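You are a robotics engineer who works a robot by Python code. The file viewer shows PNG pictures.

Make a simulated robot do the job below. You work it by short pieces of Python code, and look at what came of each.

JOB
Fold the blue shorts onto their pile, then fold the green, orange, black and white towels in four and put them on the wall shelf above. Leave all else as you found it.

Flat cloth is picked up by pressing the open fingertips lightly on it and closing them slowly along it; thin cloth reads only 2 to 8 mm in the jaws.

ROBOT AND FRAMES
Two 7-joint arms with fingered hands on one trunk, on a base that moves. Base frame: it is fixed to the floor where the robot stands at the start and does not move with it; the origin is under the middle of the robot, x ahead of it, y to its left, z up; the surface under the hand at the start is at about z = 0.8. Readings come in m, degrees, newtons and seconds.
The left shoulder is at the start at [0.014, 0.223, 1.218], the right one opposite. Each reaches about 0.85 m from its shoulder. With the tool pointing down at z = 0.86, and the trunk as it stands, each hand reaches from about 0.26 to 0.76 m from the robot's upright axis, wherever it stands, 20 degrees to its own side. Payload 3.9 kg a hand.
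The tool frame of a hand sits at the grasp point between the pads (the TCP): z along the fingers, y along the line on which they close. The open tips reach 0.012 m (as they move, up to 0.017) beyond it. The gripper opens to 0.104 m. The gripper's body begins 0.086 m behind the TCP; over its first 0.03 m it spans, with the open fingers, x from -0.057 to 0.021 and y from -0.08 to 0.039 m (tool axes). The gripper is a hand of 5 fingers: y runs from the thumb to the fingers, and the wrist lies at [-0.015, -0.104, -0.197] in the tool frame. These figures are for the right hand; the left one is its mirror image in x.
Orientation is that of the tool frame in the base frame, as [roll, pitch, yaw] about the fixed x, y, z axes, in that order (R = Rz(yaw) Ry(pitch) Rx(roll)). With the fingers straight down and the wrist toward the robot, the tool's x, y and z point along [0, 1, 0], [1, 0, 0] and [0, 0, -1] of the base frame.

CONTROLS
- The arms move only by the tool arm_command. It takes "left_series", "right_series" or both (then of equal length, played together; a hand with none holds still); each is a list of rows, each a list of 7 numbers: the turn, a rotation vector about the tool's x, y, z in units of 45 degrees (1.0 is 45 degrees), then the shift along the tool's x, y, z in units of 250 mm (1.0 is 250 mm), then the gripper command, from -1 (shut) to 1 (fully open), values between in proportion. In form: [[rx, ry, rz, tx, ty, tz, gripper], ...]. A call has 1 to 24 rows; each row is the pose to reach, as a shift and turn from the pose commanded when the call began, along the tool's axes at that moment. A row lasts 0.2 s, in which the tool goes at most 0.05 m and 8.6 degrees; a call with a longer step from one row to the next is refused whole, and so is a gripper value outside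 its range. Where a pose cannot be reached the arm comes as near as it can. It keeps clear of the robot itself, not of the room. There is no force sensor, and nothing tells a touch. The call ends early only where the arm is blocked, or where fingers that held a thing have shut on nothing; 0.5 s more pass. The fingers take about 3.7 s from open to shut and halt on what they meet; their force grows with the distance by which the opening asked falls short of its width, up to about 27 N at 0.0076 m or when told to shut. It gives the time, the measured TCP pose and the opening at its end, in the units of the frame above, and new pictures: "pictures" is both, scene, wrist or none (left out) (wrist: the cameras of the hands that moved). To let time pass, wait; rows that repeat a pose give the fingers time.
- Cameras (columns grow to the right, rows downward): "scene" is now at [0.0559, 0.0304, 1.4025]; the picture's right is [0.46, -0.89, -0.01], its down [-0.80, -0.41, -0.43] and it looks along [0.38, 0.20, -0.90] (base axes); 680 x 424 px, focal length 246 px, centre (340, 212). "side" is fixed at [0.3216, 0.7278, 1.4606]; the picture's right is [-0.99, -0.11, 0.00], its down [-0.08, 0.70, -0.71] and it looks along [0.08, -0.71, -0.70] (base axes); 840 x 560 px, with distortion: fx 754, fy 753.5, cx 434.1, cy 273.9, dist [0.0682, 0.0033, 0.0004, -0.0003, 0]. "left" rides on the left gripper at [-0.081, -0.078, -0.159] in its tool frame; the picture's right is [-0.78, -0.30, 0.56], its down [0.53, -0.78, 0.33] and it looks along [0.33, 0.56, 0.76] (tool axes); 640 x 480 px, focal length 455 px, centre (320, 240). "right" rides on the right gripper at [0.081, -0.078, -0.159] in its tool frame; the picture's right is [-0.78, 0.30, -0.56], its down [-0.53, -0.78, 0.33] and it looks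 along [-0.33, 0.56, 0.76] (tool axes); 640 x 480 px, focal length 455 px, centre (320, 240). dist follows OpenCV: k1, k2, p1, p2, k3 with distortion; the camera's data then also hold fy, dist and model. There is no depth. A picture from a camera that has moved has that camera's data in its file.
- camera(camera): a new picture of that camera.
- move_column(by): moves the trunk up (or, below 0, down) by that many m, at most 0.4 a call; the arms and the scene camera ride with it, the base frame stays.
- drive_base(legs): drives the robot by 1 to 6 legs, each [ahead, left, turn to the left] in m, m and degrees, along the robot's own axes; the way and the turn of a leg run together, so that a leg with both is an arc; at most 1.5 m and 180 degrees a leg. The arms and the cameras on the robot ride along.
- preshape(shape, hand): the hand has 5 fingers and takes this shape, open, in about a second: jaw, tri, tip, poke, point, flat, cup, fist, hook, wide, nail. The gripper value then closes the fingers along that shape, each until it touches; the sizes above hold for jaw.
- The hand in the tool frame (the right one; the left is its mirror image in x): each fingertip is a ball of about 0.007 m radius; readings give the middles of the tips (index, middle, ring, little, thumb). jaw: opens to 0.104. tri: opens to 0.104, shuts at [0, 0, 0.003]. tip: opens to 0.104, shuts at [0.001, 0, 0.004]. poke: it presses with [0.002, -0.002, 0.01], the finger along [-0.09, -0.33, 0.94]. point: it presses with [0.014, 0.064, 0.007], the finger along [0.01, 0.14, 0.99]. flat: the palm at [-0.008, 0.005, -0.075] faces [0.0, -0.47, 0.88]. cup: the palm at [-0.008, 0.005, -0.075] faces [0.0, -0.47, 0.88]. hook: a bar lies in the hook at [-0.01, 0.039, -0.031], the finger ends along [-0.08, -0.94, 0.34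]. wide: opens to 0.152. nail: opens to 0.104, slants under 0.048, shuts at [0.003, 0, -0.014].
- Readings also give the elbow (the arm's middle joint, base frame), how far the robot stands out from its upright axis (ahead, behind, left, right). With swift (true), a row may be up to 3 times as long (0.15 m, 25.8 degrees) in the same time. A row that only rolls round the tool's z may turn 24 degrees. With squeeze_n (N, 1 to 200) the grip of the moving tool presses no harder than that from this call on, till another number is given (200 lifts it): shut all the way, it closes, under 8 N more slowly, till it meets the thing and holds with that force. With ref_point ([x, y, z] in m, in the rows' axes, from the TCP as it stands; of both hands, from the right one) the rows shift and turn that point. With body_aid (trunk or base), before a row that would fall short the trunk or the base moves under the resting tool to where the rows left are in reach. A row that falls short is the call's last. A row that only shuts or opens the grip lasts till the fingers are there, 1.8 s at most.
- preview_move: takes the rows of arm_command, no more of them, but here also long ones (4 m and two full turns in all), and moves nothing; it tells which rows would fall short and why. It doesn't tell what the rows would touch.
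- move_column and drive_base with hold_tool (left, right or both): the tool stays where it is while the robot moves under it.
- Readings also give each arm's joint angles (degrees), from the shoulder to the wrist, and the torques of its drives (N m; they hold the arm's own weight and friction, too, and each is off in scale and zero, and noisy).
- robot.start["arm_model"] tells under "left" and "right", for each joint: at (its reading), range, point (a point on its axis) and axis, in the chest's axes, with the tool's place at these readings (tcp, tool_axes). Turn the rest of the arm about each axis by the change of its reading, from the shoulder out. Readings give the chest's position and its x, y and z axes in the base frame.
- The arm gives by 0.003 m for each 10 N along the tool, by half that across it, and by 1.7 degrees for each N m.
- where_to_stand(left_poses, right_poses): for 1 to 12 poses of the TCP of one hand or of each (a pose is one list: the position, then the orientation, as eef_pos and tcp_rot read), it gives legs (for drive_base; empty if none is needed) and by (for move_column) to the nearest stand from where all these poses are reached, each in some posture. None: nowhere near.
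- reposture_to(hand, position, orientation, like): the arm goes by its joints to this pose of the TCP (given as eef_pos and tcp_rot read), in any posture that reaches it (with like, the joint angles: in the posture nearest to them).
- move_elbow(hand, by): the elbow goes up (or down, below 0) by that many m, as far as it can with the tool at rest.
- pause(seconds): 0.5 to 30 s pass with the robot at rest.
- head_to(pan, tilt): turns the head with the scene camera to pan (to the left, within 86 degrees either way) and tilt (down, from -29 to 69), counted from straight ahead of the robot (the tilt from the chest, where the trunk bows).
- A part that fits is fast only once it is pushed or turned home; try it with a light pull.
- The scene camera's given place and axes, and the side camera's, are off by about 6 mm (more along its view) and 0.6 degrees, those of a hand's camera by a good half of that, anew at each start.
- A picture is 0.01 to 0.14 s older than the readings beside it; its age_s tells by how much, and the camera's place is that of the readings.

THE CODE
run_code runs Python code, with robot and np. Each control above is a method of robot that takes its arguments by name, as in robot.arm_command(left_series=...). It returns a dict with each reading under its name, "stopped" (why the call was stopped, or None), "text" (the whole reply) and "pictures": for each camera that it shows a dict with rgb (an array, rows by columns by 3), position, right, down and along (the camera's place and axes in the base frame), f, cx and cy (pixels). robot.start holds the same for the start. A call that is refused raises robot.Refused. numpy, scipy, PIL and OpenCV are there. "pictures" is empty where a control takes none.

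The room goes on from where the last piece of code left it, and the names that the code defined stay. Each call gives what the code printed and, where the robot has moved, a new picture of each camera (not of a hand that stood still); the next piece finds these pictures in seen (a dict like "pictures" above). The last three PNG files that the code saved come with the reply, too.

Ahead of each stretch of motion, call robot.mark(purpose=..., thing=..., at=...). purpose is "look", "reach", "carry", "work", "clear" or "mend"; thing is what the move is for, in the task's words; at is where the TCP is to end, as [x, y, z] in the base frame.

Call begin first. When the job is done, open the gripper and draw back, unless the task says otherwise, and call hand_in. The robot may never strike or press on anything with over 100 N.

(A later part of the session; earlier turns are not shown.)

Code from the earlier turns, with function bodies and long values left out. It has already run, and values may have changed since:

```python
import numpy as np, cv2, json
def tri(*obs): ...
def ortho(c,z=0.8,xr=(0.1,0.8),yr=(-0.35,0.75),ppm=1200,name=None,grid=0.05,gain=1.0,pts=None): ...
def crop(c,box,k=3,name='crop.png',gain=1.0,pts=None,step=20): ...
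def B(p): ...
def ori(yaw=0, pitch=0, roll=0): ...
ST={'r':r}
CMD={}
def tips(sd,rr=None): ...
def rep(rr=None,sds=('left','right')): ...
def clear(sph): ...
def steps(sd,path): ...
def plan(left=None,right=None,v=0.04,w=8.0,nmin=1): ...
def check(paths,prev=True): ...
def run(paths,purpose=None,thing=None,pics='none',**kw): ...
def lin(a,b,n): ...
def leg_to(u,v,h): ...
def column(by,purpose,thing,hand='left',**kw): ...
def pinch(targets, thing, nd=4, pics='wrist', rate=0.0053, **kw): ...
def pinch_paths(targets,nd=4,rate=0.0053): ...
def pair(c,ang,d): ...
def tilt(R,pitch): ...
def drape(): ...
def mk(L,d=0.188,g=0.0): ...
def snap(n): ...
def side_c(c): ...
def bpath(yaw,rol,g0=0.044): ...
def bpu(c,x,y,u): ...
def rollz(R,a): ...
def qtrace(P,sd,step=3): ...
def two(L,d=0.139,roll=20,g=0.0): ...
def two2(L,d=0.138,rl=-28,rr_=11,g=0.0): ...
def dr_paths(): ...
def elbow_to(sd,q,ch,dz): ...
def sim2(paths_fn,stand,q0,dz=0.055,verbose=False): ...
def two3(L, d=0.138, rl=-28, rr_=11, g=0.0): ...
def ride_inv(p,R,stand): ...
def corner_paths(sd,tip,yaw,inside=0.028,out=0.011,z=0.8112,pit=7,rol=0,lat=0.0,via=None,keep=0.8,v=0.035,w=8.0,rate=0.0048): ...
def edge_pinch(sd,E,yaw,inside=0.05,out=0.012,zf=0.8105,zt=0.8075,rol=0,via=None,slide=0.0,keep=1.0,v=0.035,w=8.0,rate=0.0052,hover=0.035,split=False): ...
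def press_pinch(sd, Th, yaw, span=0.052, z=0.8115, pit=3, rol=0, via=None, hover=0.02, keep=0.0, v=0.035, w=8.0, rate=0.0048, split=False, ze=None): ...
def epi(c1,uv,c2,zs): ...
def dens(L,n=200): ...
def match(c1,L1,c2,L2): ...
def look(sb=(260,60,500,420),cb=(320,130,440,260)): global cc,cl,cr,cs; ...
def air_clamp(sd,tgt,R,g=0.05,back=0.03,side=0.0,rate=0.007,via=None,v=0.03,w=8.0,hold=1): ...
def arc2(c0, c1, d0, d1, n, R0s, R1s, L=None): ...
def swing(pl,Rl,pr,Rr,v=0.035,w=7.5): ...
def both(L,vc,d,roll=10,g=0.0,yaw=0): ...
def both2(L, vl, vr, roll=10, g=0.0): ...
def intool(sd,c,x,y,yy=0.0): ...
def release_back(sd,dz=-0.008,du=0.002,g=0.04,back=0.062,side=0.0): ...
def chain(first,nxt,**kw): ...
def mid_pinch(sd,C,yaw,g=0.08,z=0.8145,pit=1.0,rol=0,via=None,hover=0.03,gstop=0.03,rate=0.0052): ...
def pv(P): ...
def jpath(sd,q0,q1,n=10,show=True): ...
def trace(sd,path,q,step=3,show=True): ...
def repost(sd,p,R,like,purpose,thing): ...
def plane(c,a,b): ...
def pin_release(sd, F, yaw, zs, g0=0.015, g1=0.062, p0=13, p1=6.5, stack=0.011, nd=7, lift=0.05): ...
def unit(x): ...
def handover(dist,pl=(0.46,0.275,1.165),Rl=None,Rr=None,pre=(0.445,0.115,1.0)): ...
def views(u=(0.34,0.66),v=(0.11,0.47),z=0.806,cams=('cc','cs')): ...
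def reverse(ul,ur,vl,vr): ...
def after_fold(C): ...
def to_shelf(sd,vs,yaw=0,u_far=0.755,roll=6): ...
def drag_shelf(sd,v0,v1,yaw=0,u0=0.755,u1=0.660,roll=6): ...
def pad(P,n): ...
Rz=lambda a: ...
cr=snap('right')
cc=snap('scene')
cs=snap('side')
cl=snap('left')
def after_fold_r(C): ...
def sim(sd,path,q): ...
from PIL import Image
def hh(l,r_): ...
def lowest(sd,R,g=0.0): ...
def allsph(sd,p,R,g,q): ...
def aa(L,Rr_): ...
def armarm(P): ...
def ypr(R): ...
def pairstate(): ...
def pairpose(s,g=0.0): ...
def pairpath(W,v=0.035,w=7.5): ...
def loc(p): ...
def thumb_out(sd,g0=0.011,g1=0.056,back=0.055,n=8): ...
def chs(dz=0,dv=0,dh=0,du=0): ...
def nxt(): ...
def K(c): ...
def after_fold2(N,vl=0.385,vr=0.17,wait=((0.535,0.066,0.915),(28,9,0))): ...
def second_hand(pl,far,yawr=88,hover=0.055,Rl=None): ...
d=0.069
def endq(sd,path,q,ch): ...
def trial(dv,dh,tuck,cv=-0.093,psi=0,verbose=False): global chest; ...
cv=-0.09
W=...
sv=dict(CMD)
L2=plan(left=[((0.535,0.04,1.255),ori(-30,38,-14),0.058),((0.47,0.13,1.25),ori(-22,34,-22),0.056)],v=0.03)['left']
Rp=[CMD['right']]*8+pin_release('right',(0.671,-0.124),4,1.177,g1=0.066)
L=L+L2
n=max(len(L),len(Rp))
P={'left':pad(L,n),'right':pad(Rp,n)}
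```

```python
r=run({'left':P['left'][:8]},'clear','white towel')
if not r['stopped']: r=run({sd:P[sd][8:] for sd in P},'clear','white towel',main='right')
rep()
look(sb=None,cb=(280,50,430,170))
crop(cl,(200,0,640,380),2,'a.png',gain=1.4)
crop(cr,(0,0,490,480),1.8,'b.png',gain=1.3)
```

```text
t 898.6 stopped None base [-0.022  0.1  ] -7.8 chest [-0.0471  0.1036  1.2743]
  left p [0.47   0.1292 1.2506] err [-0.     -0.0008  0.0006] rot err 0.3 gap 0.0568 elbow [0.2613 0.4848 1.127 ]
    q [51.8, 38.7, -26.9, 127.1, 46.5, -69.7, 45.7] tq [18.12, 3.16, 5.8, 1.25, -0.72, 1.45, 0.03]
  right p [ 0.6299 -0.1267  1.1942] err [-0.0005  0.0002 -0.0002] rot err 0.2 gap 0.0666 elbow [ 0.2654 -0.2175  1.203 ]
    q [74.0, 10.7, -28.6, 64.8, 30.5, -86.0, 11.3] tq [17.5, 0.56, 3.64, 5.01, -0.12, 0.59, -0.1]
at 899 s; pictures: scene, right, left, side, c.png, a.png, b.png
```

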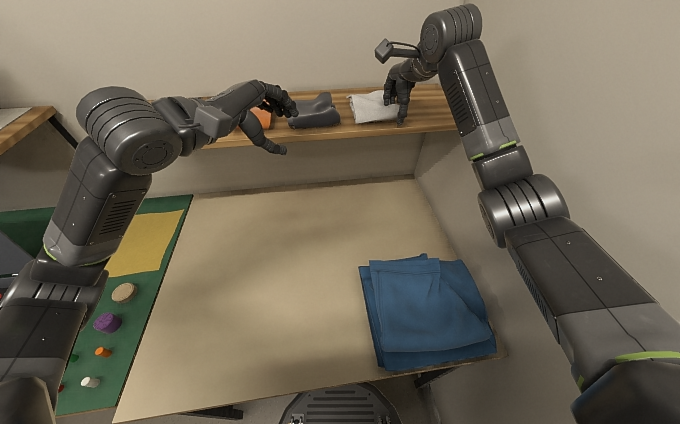

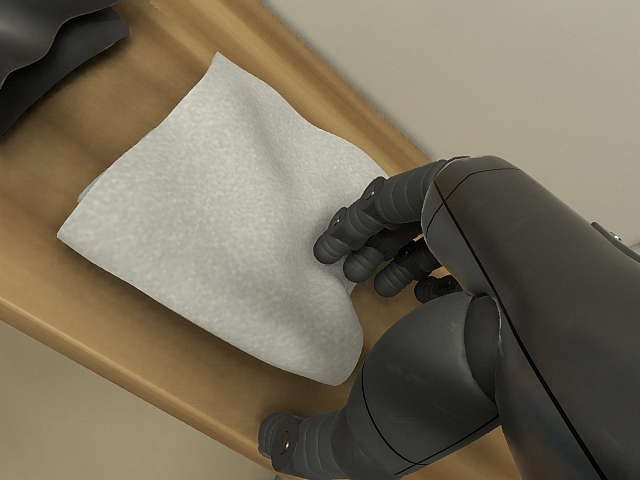

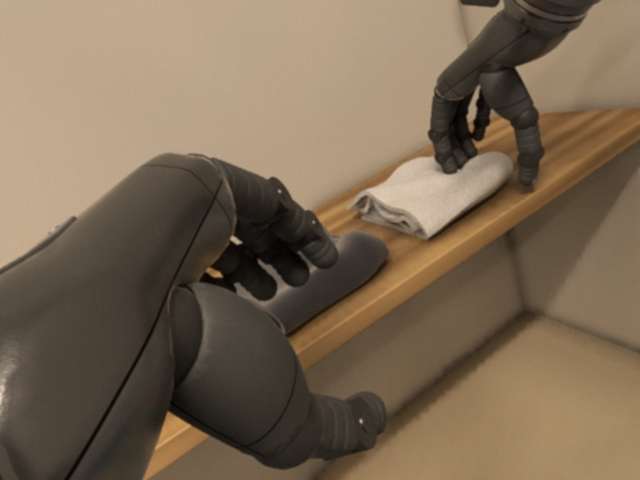

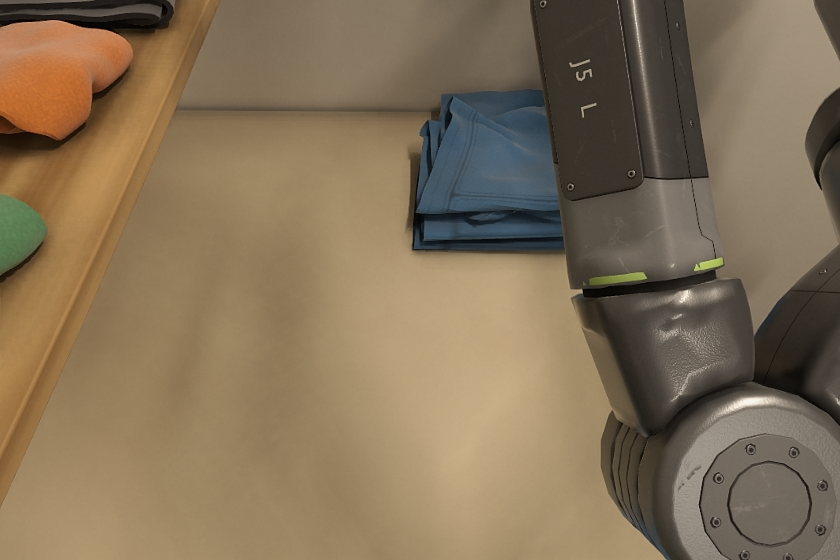

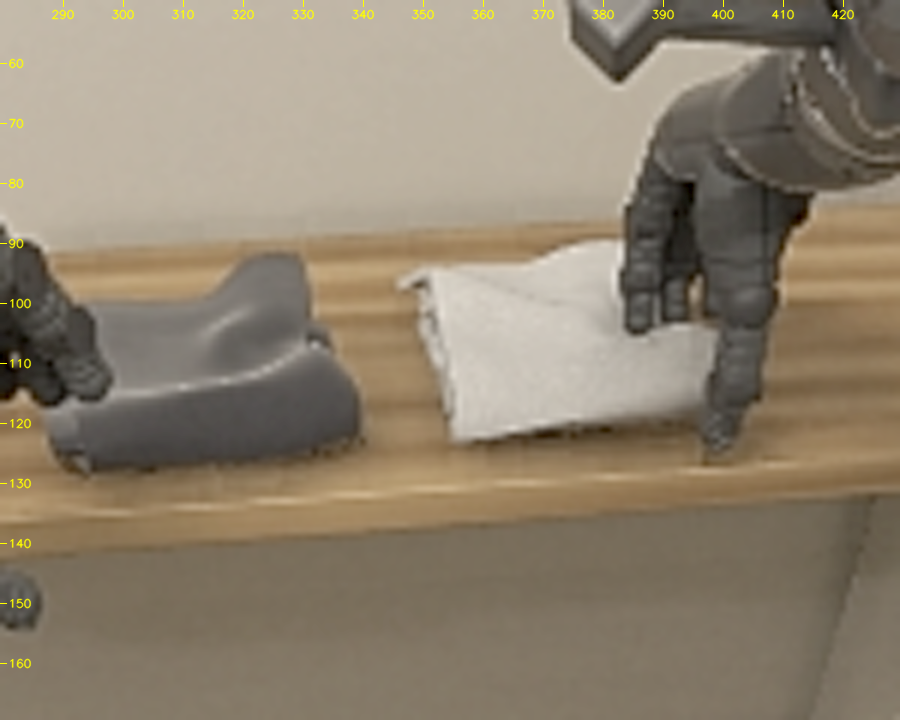

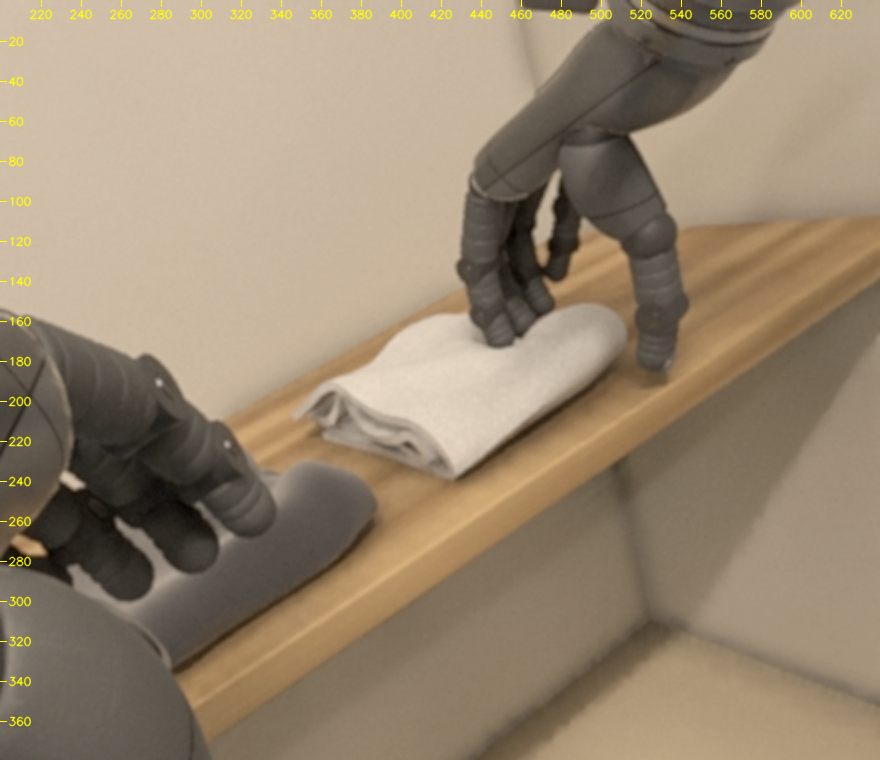

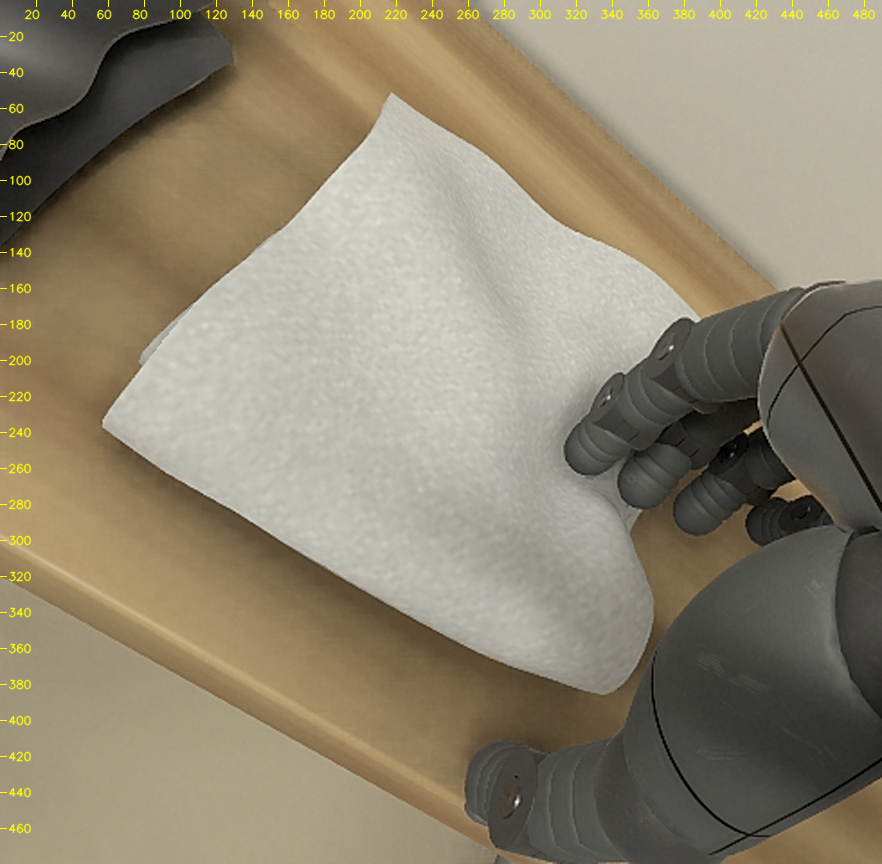

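```python
ccB=cc;crB=cr;clB=cl
p,R,g=CMD['right']
up=lin((p,R,g),(p+[-0.002,0,0.04],ori(4,10,0),g),3)
P=chain({'right':up},lambda:plan(right=[((0.615,-0.095,1.275),ori(6,16,0),g)],v=0.025))
check(P);armarm(P);print(sim('right',P['right'],ST['r']['right_joint angles']))
```

```text
right 6 rows ikerr 0.0003 q [ 77.  10. -28.  74.  30. -88.  15.] elbow [ 0.271 -0.214  1.218] {'shelf': (0.072, 'th'), 'wall': (0.059, 'elbow')}
preview: every row is in reach
right fingertips at the last pose, as now bent (base frame): [[0.659, -0.008, 1.282], [0.663, -0.025, 1.282], [0.665, -0.042, 1.286], [0.666, -0.056, 1.298], [0.584, -0.031, 1.261]]
arm-arm (0.146, 'f', 'cam')
(array([ 77.,  10., -28.,  74.,  30., -88.,  15.]), array([ 0.271, -0.214,  1.218]), 'vmin', np.float64(-0.219), 'margin', 27)
at 899 s; pictures: scene, side
```

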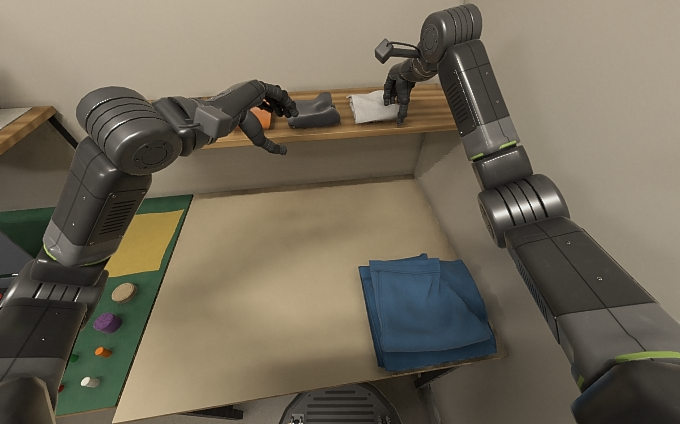

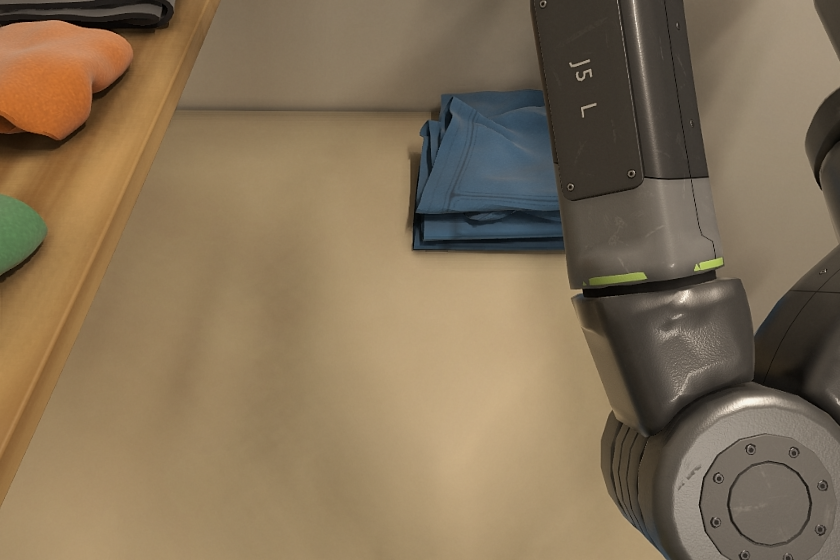

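```python
r=run(P,'clear','white towel');rep()
look(sb=None,cb=(280,60,430,150))
crop(cr,(0,0,480,420),1.9,'b.png',gain=1.7)
```

```text
t 900.5 stopped None base [-0.022  0.1  ] -7.8 chest [-0.0471  0.1035  1.2741]
  left p [0.4703 0.1291 1.2506] err [ 0.0003 -0.0009  0.0006] rot err 0.3 gap 0.0568 elbow [0.2613 0.4848 1.127 ]
    q [51.8, 38.7, -26.9, 127.0, 46.5, -69.7, 45.6] tq [17.61, 2.81, 5.52, 1.74, -0.72, 1.5, 0.05]
  right p [ 0.6149 -0.0949  1.2749] err [-0.0001  0.0001 -0.0001] rot err 0.2 gap 0.0662 elbow [ 0.2681 -0.2208  1.221 ]
    q [77.4, 11.2, -29.6, 74.7, 31.4, -87.3, 16.1] tq [17.39, -0.4, 4.38, 3.83, -0.22, 0.92, -0.08]
at 900 s; pictures: scene, right, side, c.png, b.png
```

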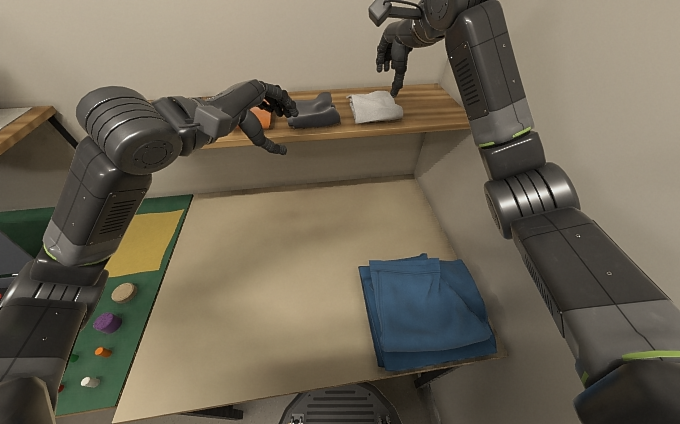

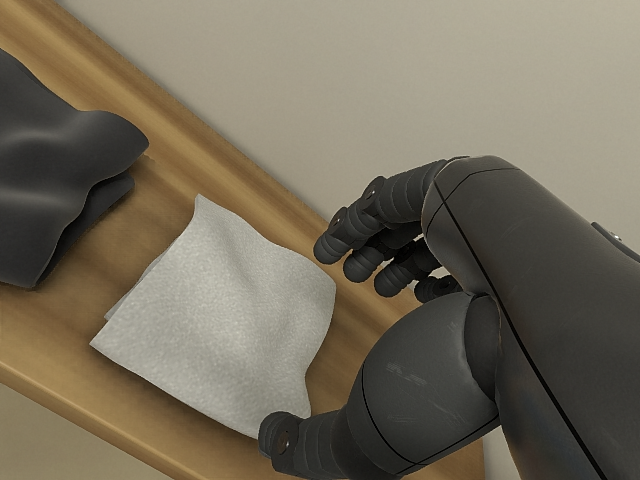

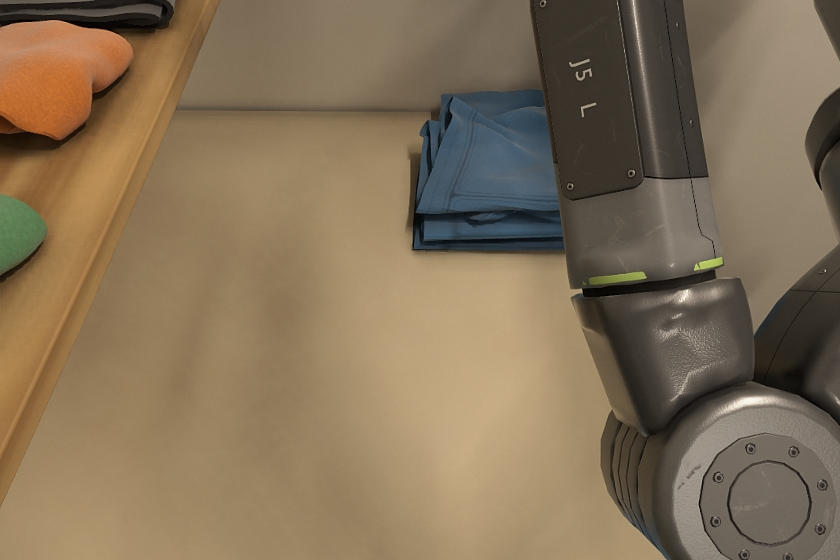

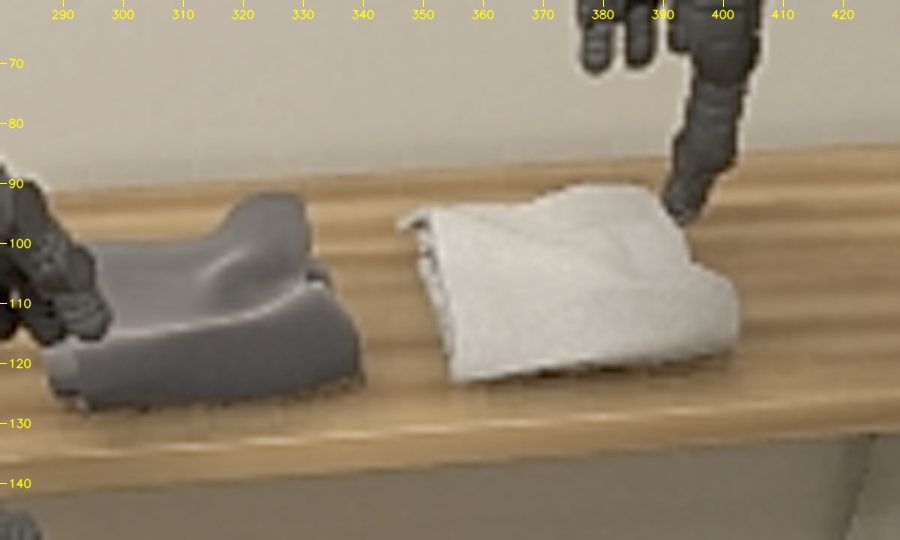

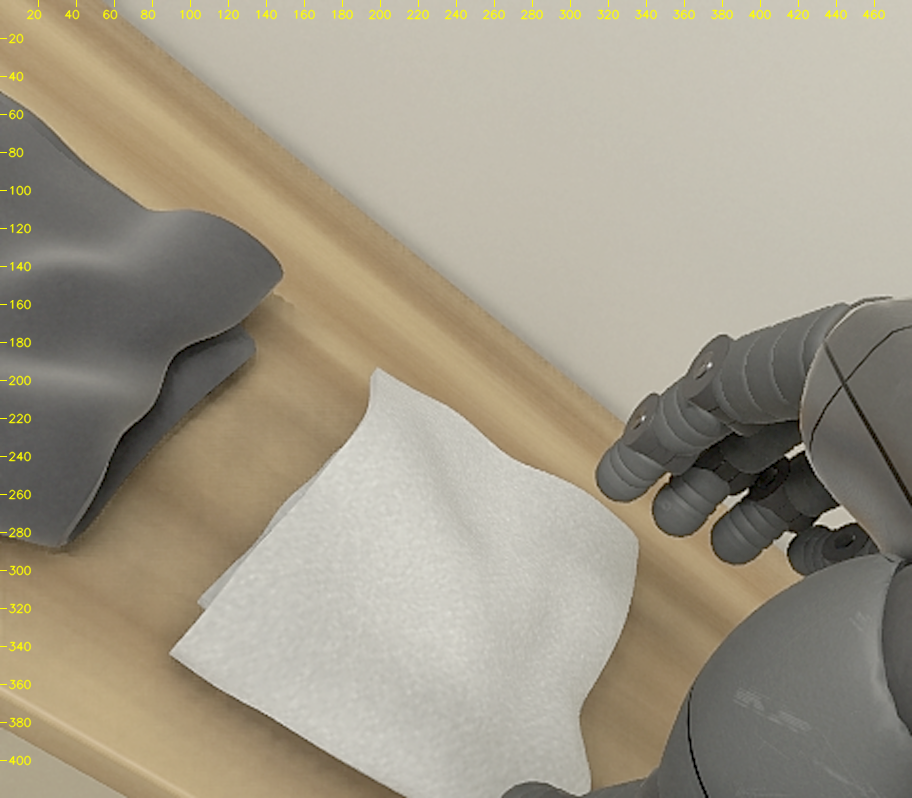

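```python
print('peak',tri((cr,115,114),(cc,325.5,92)),'corner',tri((cr,149,144),(cc,331,96)))
print('bottom corner',tri((cr,133,183),(crB,129,35)))
print('front right',tri((cr,35,287),(cc,339,121)))
print('white far-left',tri((cr,198,194),(crB,217,52)),'front-left',tri((cr,90,344),(crB,57,236)))
ortho(cr,1.19,(0.57,0.82),(-0.20,0.16),2600,'a.png',grid=0.02,gain=1.6)
ortho(cs,1.19,(0.57,0.82),(0.10,0.52),2200,'b.png',grid=0.02,gain=1.3)
```

```text
peak (array([0.7147, 0.0392, 1.2136]), [0.0026, 0.0026]) corner (array([0.7426, 0.021 , 1.1893]), [0.0008, 0.0008])
bottom corner (array([0.7173, 0.0124, 1.1766]), [0.0003, 0.0003])
front right (array([0.6194, 0.0114, 1.1782]), [0.0035, 0.0035])
white far-left (array([ 0.723 , -0.0247,  1.1985]), [0.0006, 0.0006]) front-left (array([ 0.6056, -0.029 ,  1.1834]), [0.0006, 0.0006])
at 900 s; pictures: a.png, b.png
```

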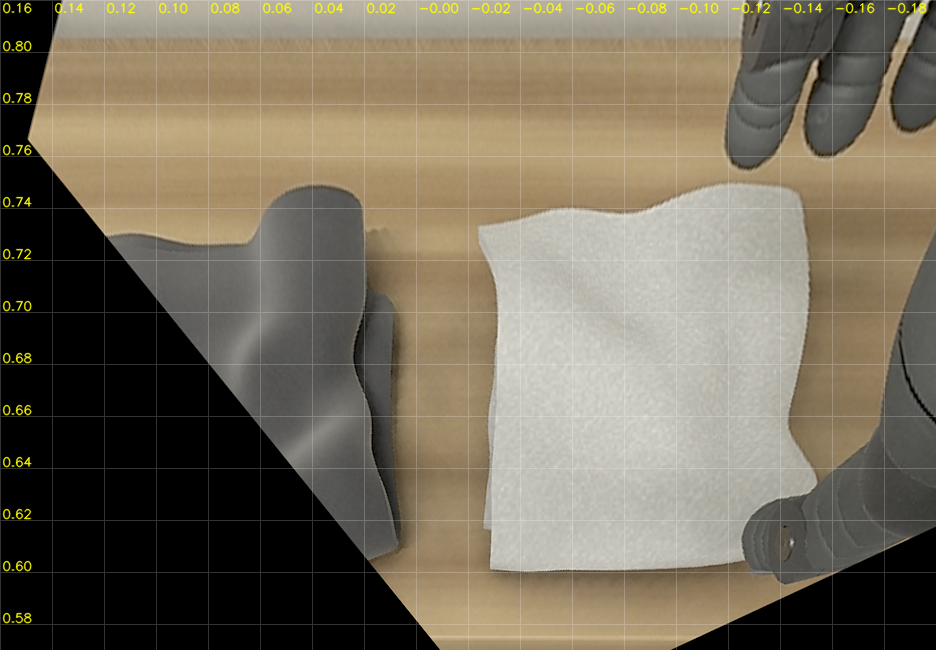

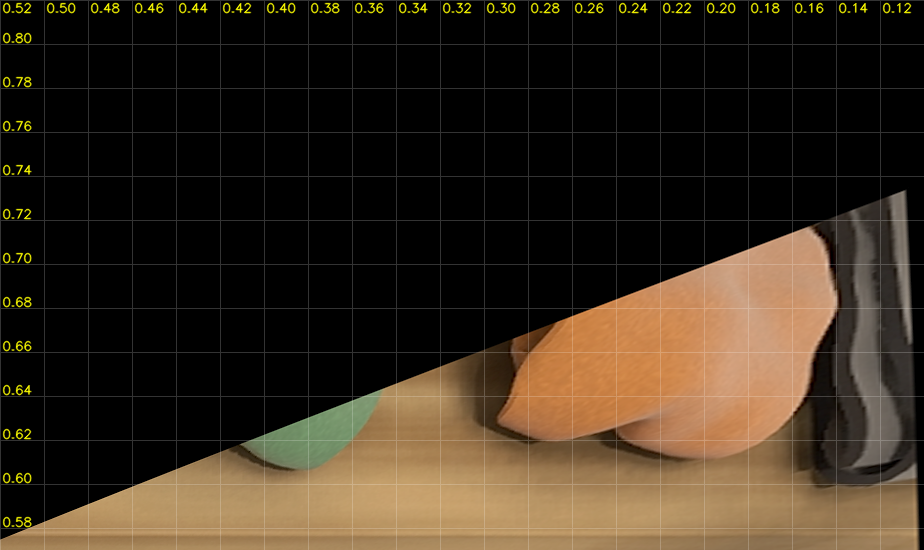

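```python
P=plan(right=[((0.52,-0.06,1.265),ori(2,30,2),0.078),((0.45,-0.025,1.17),ori(-4,34,4),0.092),((0.42,-0.01,1.07),ori(-6,30,4),0.104)],
       left=[((0.43,0.24,1.17),ori(-18,32,-18),0.08),((0.41,0.30,1.07),ori(-14,28,-10),0.104)],v=0.035)
check(P);armarm(P)
for sd in P:qtrace(P,sd,3);print(sim(sd,P[sd],ST['r'][sd+'_joint angles']))
```

```text
left 14 rows ikerr 0.0000 q [-13.  60.   6. 141.  31. -49.  45.] elbow [0.042 0.602 1.11 ] {}
right 14 rows ikerr 0.0000 q [ 32.  20. -51. 130. -12. -89.  53.] elbow [ 0.123 -0.245  1.017] {'wall': (0.033, 'elbow'), 'pile': (0.069, 'elbow')}
hand-hand (np.float64(0.14828389471012346), 'cam', 'cam')
preview: every row is in reach
left fingertips at the last pose, as now bent (base frame): [[0.403, 0.335, 1.084], [0.407, 0.351, 1.082], [0.409, 0.368, 1.083], [0.409, 0.384, 1.092], [0.341, 0.349, 1.05]]
right fingertips at the last pose, as now bent (base frame): [[0.454, 0.046, 1.087], [0.455, 0.029, 1.086], [0.454, 0.011, 1.088], [0.45, -0.004, 1.098], [0.384, 0.039, 1.047]]
arm-arm (0.148, 'cam', 'cam')
    [50, 41, -26, 129, 47, -69, 46]
    [40, 50, -19, 134, 49, -65, 46]
    [21, 60, -9, 138, 48, -56, 46]
    [1, 64, 2, 141, 41, -51, 47]
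    [-11, 61, 6, 141, 33, -49, 45]
    [-13, 60, 6, 141, 31, -49, 45]
(array([-13.,  60.,   6., 141.,  31., -49.,  45.]), array([0.042, 0.602, 1.11 ]), 'vmin', np.float64(0.497), 'margin', 3)
    [75, 12, -30, 81, 30, -89, 19]
    [65, 16, -30, 105, 24, -92, 30]
    [55, 17, -35, 123, 12, -96, 40]
    [42, 18, -44, 131, -3, -94, 47]
    [34, 20, -50, 131, -11, -91, 52]
    [32, 20, -51, 130, -12, -89, 53]
(array([ 32.,  20., -51., 130., -12., -89.,  53.]), array([ 0.123, -0.245,  1.017]), 'vmin', np.float64(-0.245), 'margin', 13)
at 900 s; pictures: scene, side
```

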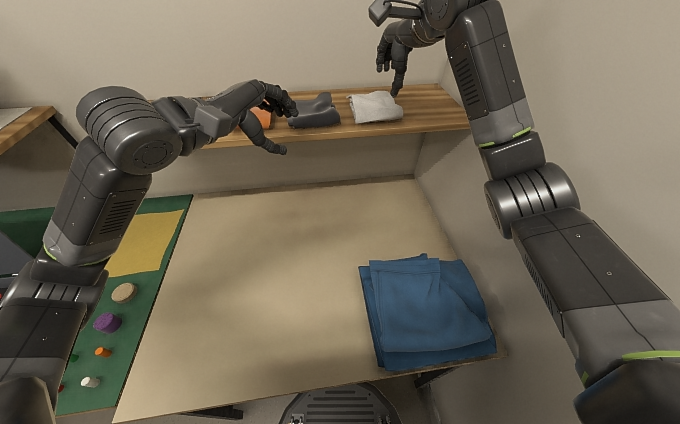

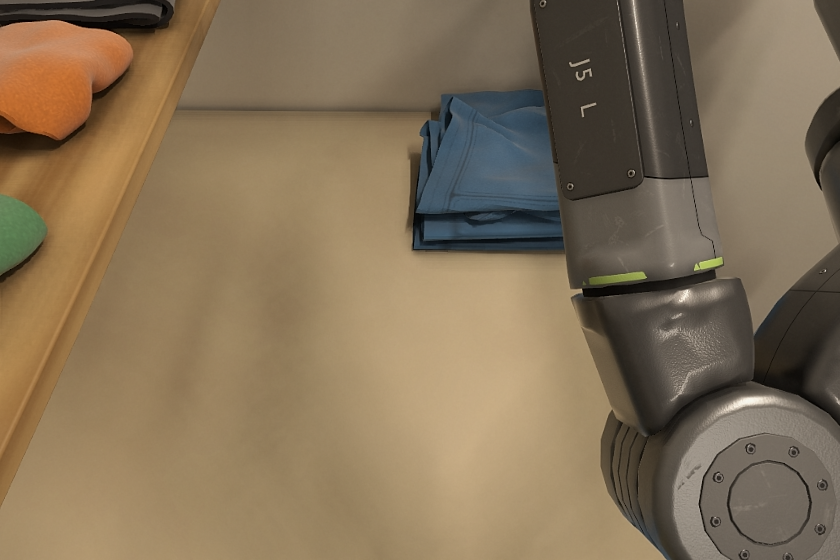

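```python
P=plan(right=[((0.525,-0.045,1.265),ori(2,30,2),0.078),((0.46,0.015,1.18),ori(-2,32,4),0.092),((0.445,0.045,1.09),ori(-3,28,5),0.104)],
       left=[((0.455,0.25,1.18),ori(-18,28,-18),0.08),((0.455,0.32,1.09),ori(-14,22,-10),0.104)],v=0.035)
check(P);armarm(P)
S_={sd:sim(sd,P[sd],ST['r'][sd+'_joint angles']) for sd in P};print(S_)
if S_['right'][3]>-0.235:
    r=run(P,'clear','white towel',main='right');rep()
    look(sb=(330,60,660,280),cb=None)
    crop(cc,(110,60,440,170),3.6,'b.png',gain=1.2)
    crop(cc,(330,230,530,400),4.5,'c.png',gain=1.4)
```

```text
left 13 rows ikerr 0.0002 q [  5.  67.  -3. 131.  47. -53.  41.] elbow [0.094 0.612 1.147] {}
right 13 rows ikerr 0.0000 q [ 40.  12. -53. 123.  -8. -91.  53.] elbow [ 0.17  -0.206  1.036] {'wall': (0.043, 'elbow')}
hand-hand (np.float64(0.12015430206517272), 'cam', 'cam')
preview: every row is in reach
left fingertips at the last pose, as now bent (base frame): [[0.447, 0.36, 1.101], [0.45, 0.376, 1.098], [0.453, 0.393, 1.099], [0.453, 0.409, 1.109], [0.382, 0.374, 1.074]]
right fingertips at the last pose, as now bent (base frame): [[0.473, 0.105, 1.106], [0.475, 0.088, 1.104], [0.475, 0.071, 1.106], [0.472, 0.056, 1.116], [0.402, 0.094, 1.068]]
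arm-arm (0.12, 'cam', 'cam')
{'left': (array([  5.,  67.,  -3., 131.,  47., -53.,  41.]), array([0.094, 0.612, 1.147]), 'vmin', np.float64(0.497), 'margin', 12), 'right': (array([ 40.,  12., -53., 123.,  -8., -91.,  53.]), array([ 0.17 , -0.206,  1.036]), 'vmin', np.float64(-0.235), 'margin', 18)}
at 900 s; pictures: scene, side
```

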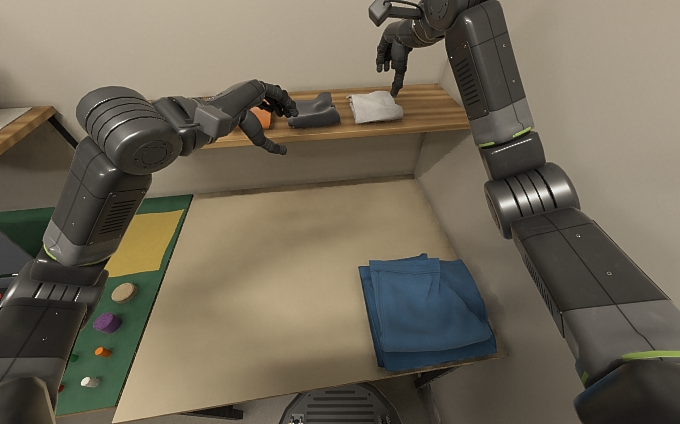

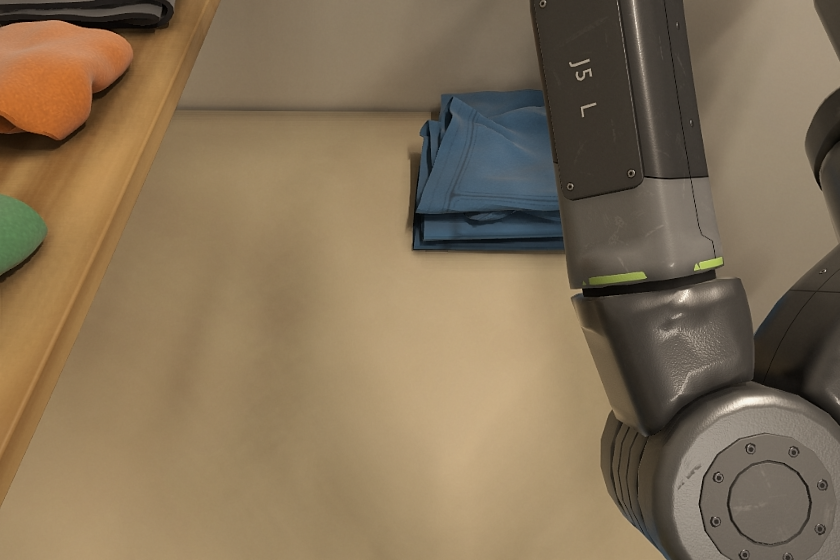

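```python
r=run(P,'clear','white towel',main='right');rep()
look(sb=(330,60,660,280),cb=None)
crop(cc,(110,60,440,170),3.6,'b.png',gain=1.2)
crop(cc,(330,230,530,400),4.5,'c.png',gain=1.4)
```

```text
t 904.4 stopped None base [-0.022  0.1  ] -7.8 chest [-0.049   0.1052  1.2738]
  left p [0.4546 0.3193 1.0902] err [-0.0004 -0.0007  0.0002] rot err 0.3 gap 0.0977 elbow [0.0942 0.6132 1.151 ]
    q [6.1, 67.6, -4.3, 131.0, 46.3, -52.1, 41.9] tq [10.65, 14.7, 6.68, 2.09, -0.55, 1.23, 0.05]
  right p [0.4452 0.0447 1.0903] err [ 0.0002 -0.0003  0.0003] rot err 0.3 gap 0.1037 elbow [ 0.1671 -0.2059  1.035 ]
    q [40.1, 12.2, -52.3, 122.7, -6.9, -91.2, 51.9] tq [11.73, -1.46, 4.09, 4.18, -0.91, 0.73, 0.0]
at 905 s; pictures: scene, right, left, side, a.png, b.png, c.png
```

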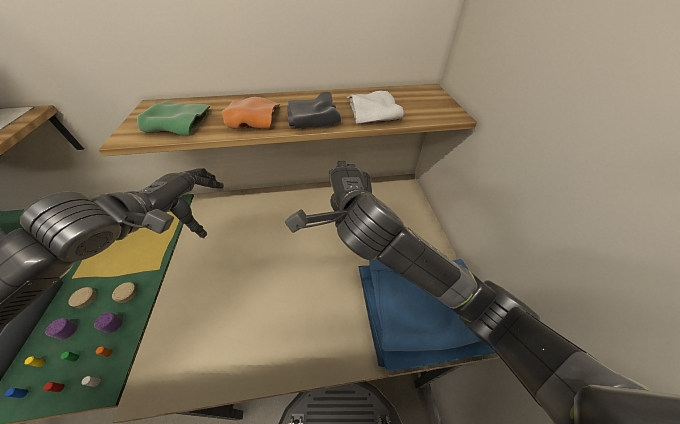

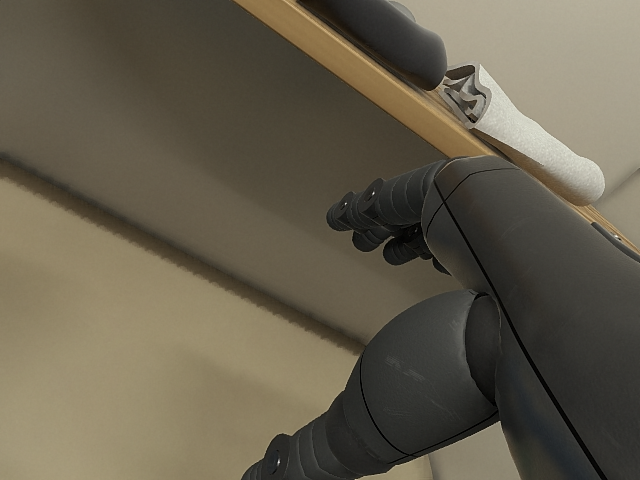

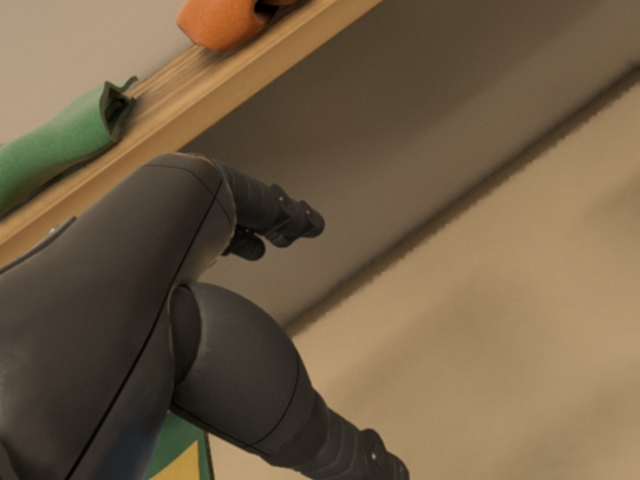

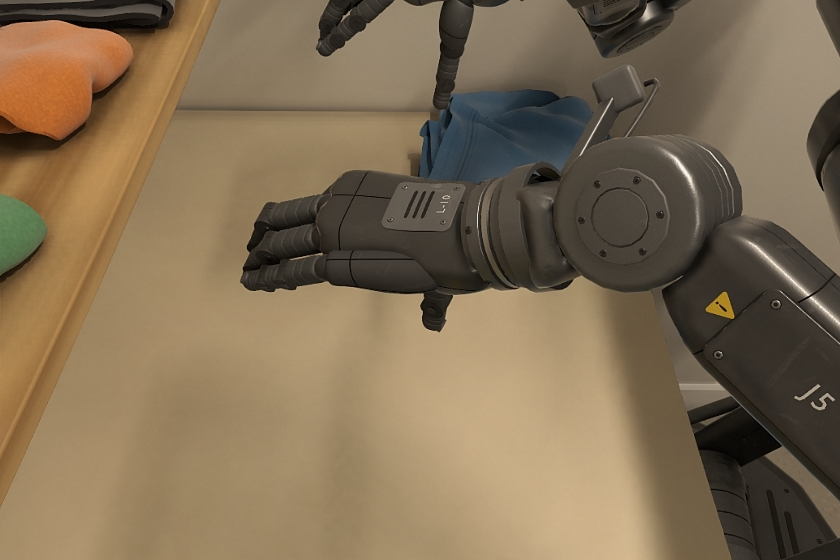

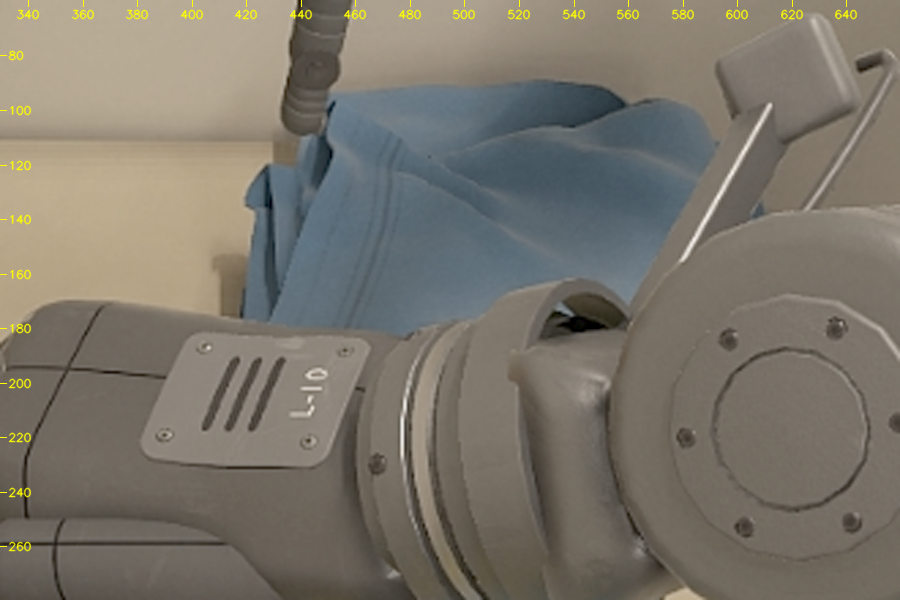

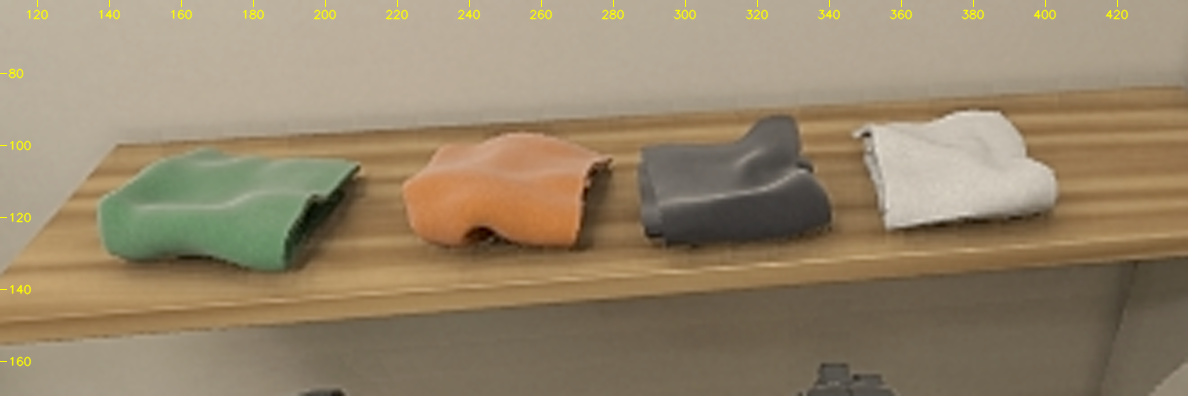

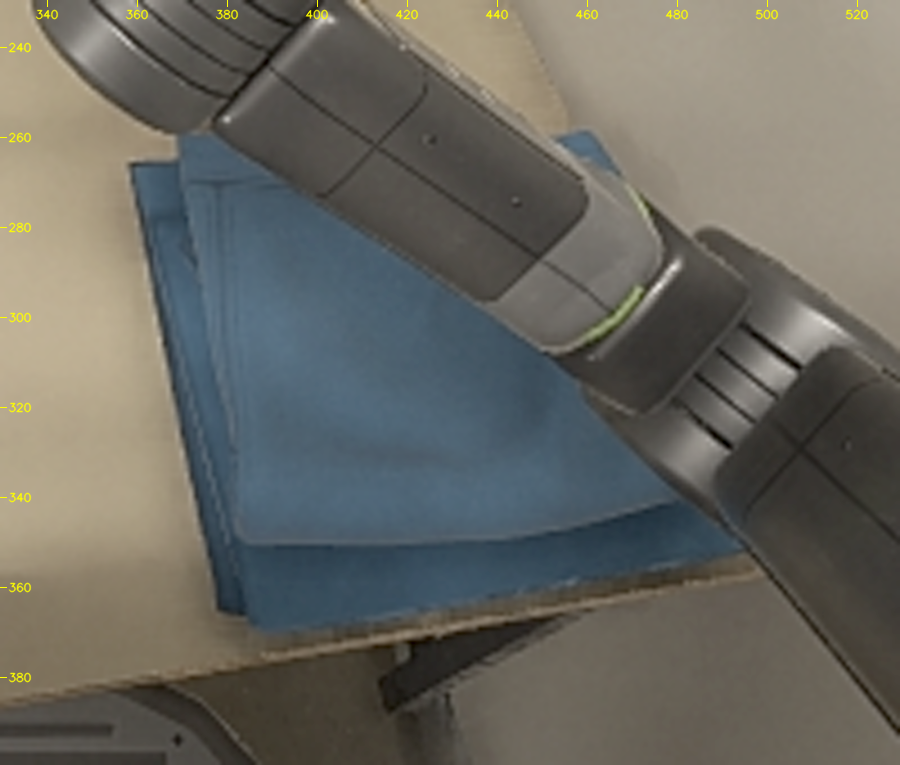

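```python
s0=robot.start['pictures'];print(list(s0))
a=s0['scene']['rgb'];b=cc['rgb'];Image.fromarray(np.vstack([a,b])).save('a.png')
Image.fromarray(s0['side']['rgb']).save('b.png')
ortho(cc,1.185,(0.56,0.84),(-0.2,0.56),1500,'c.png',grid=0.02,gain=1.2)
```

```text
['scene', 'right', 'left', 'side']
at 905 s; pictures: a.png, b.png, c.png
```

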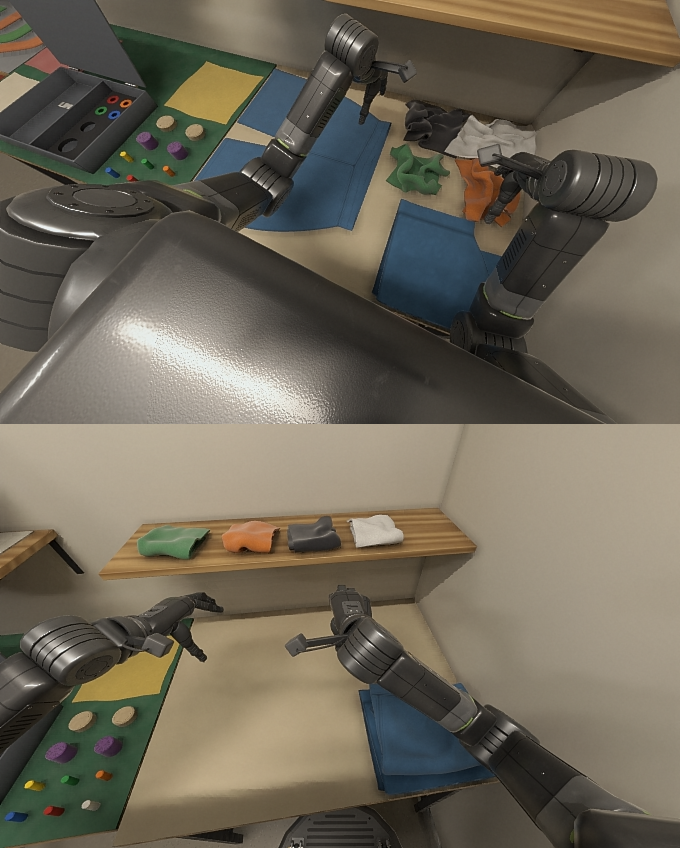

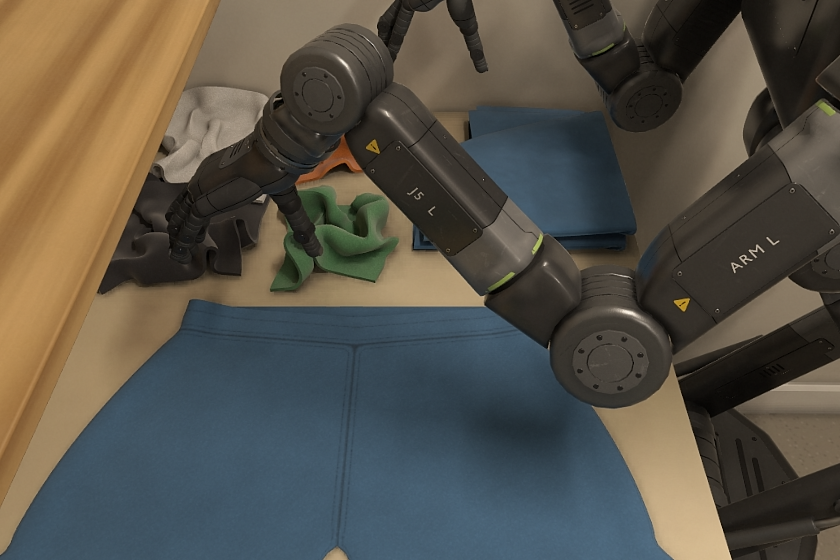

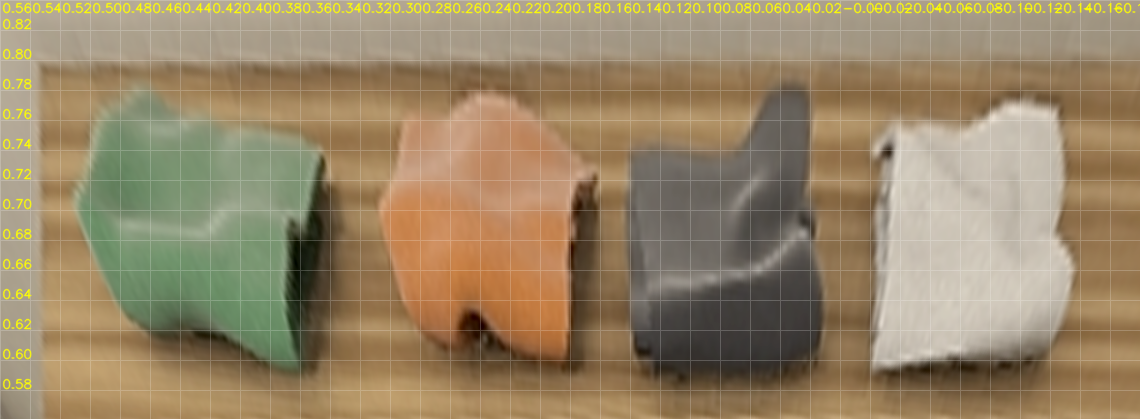

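Request:
hand_in()

```text
Handed in.
```

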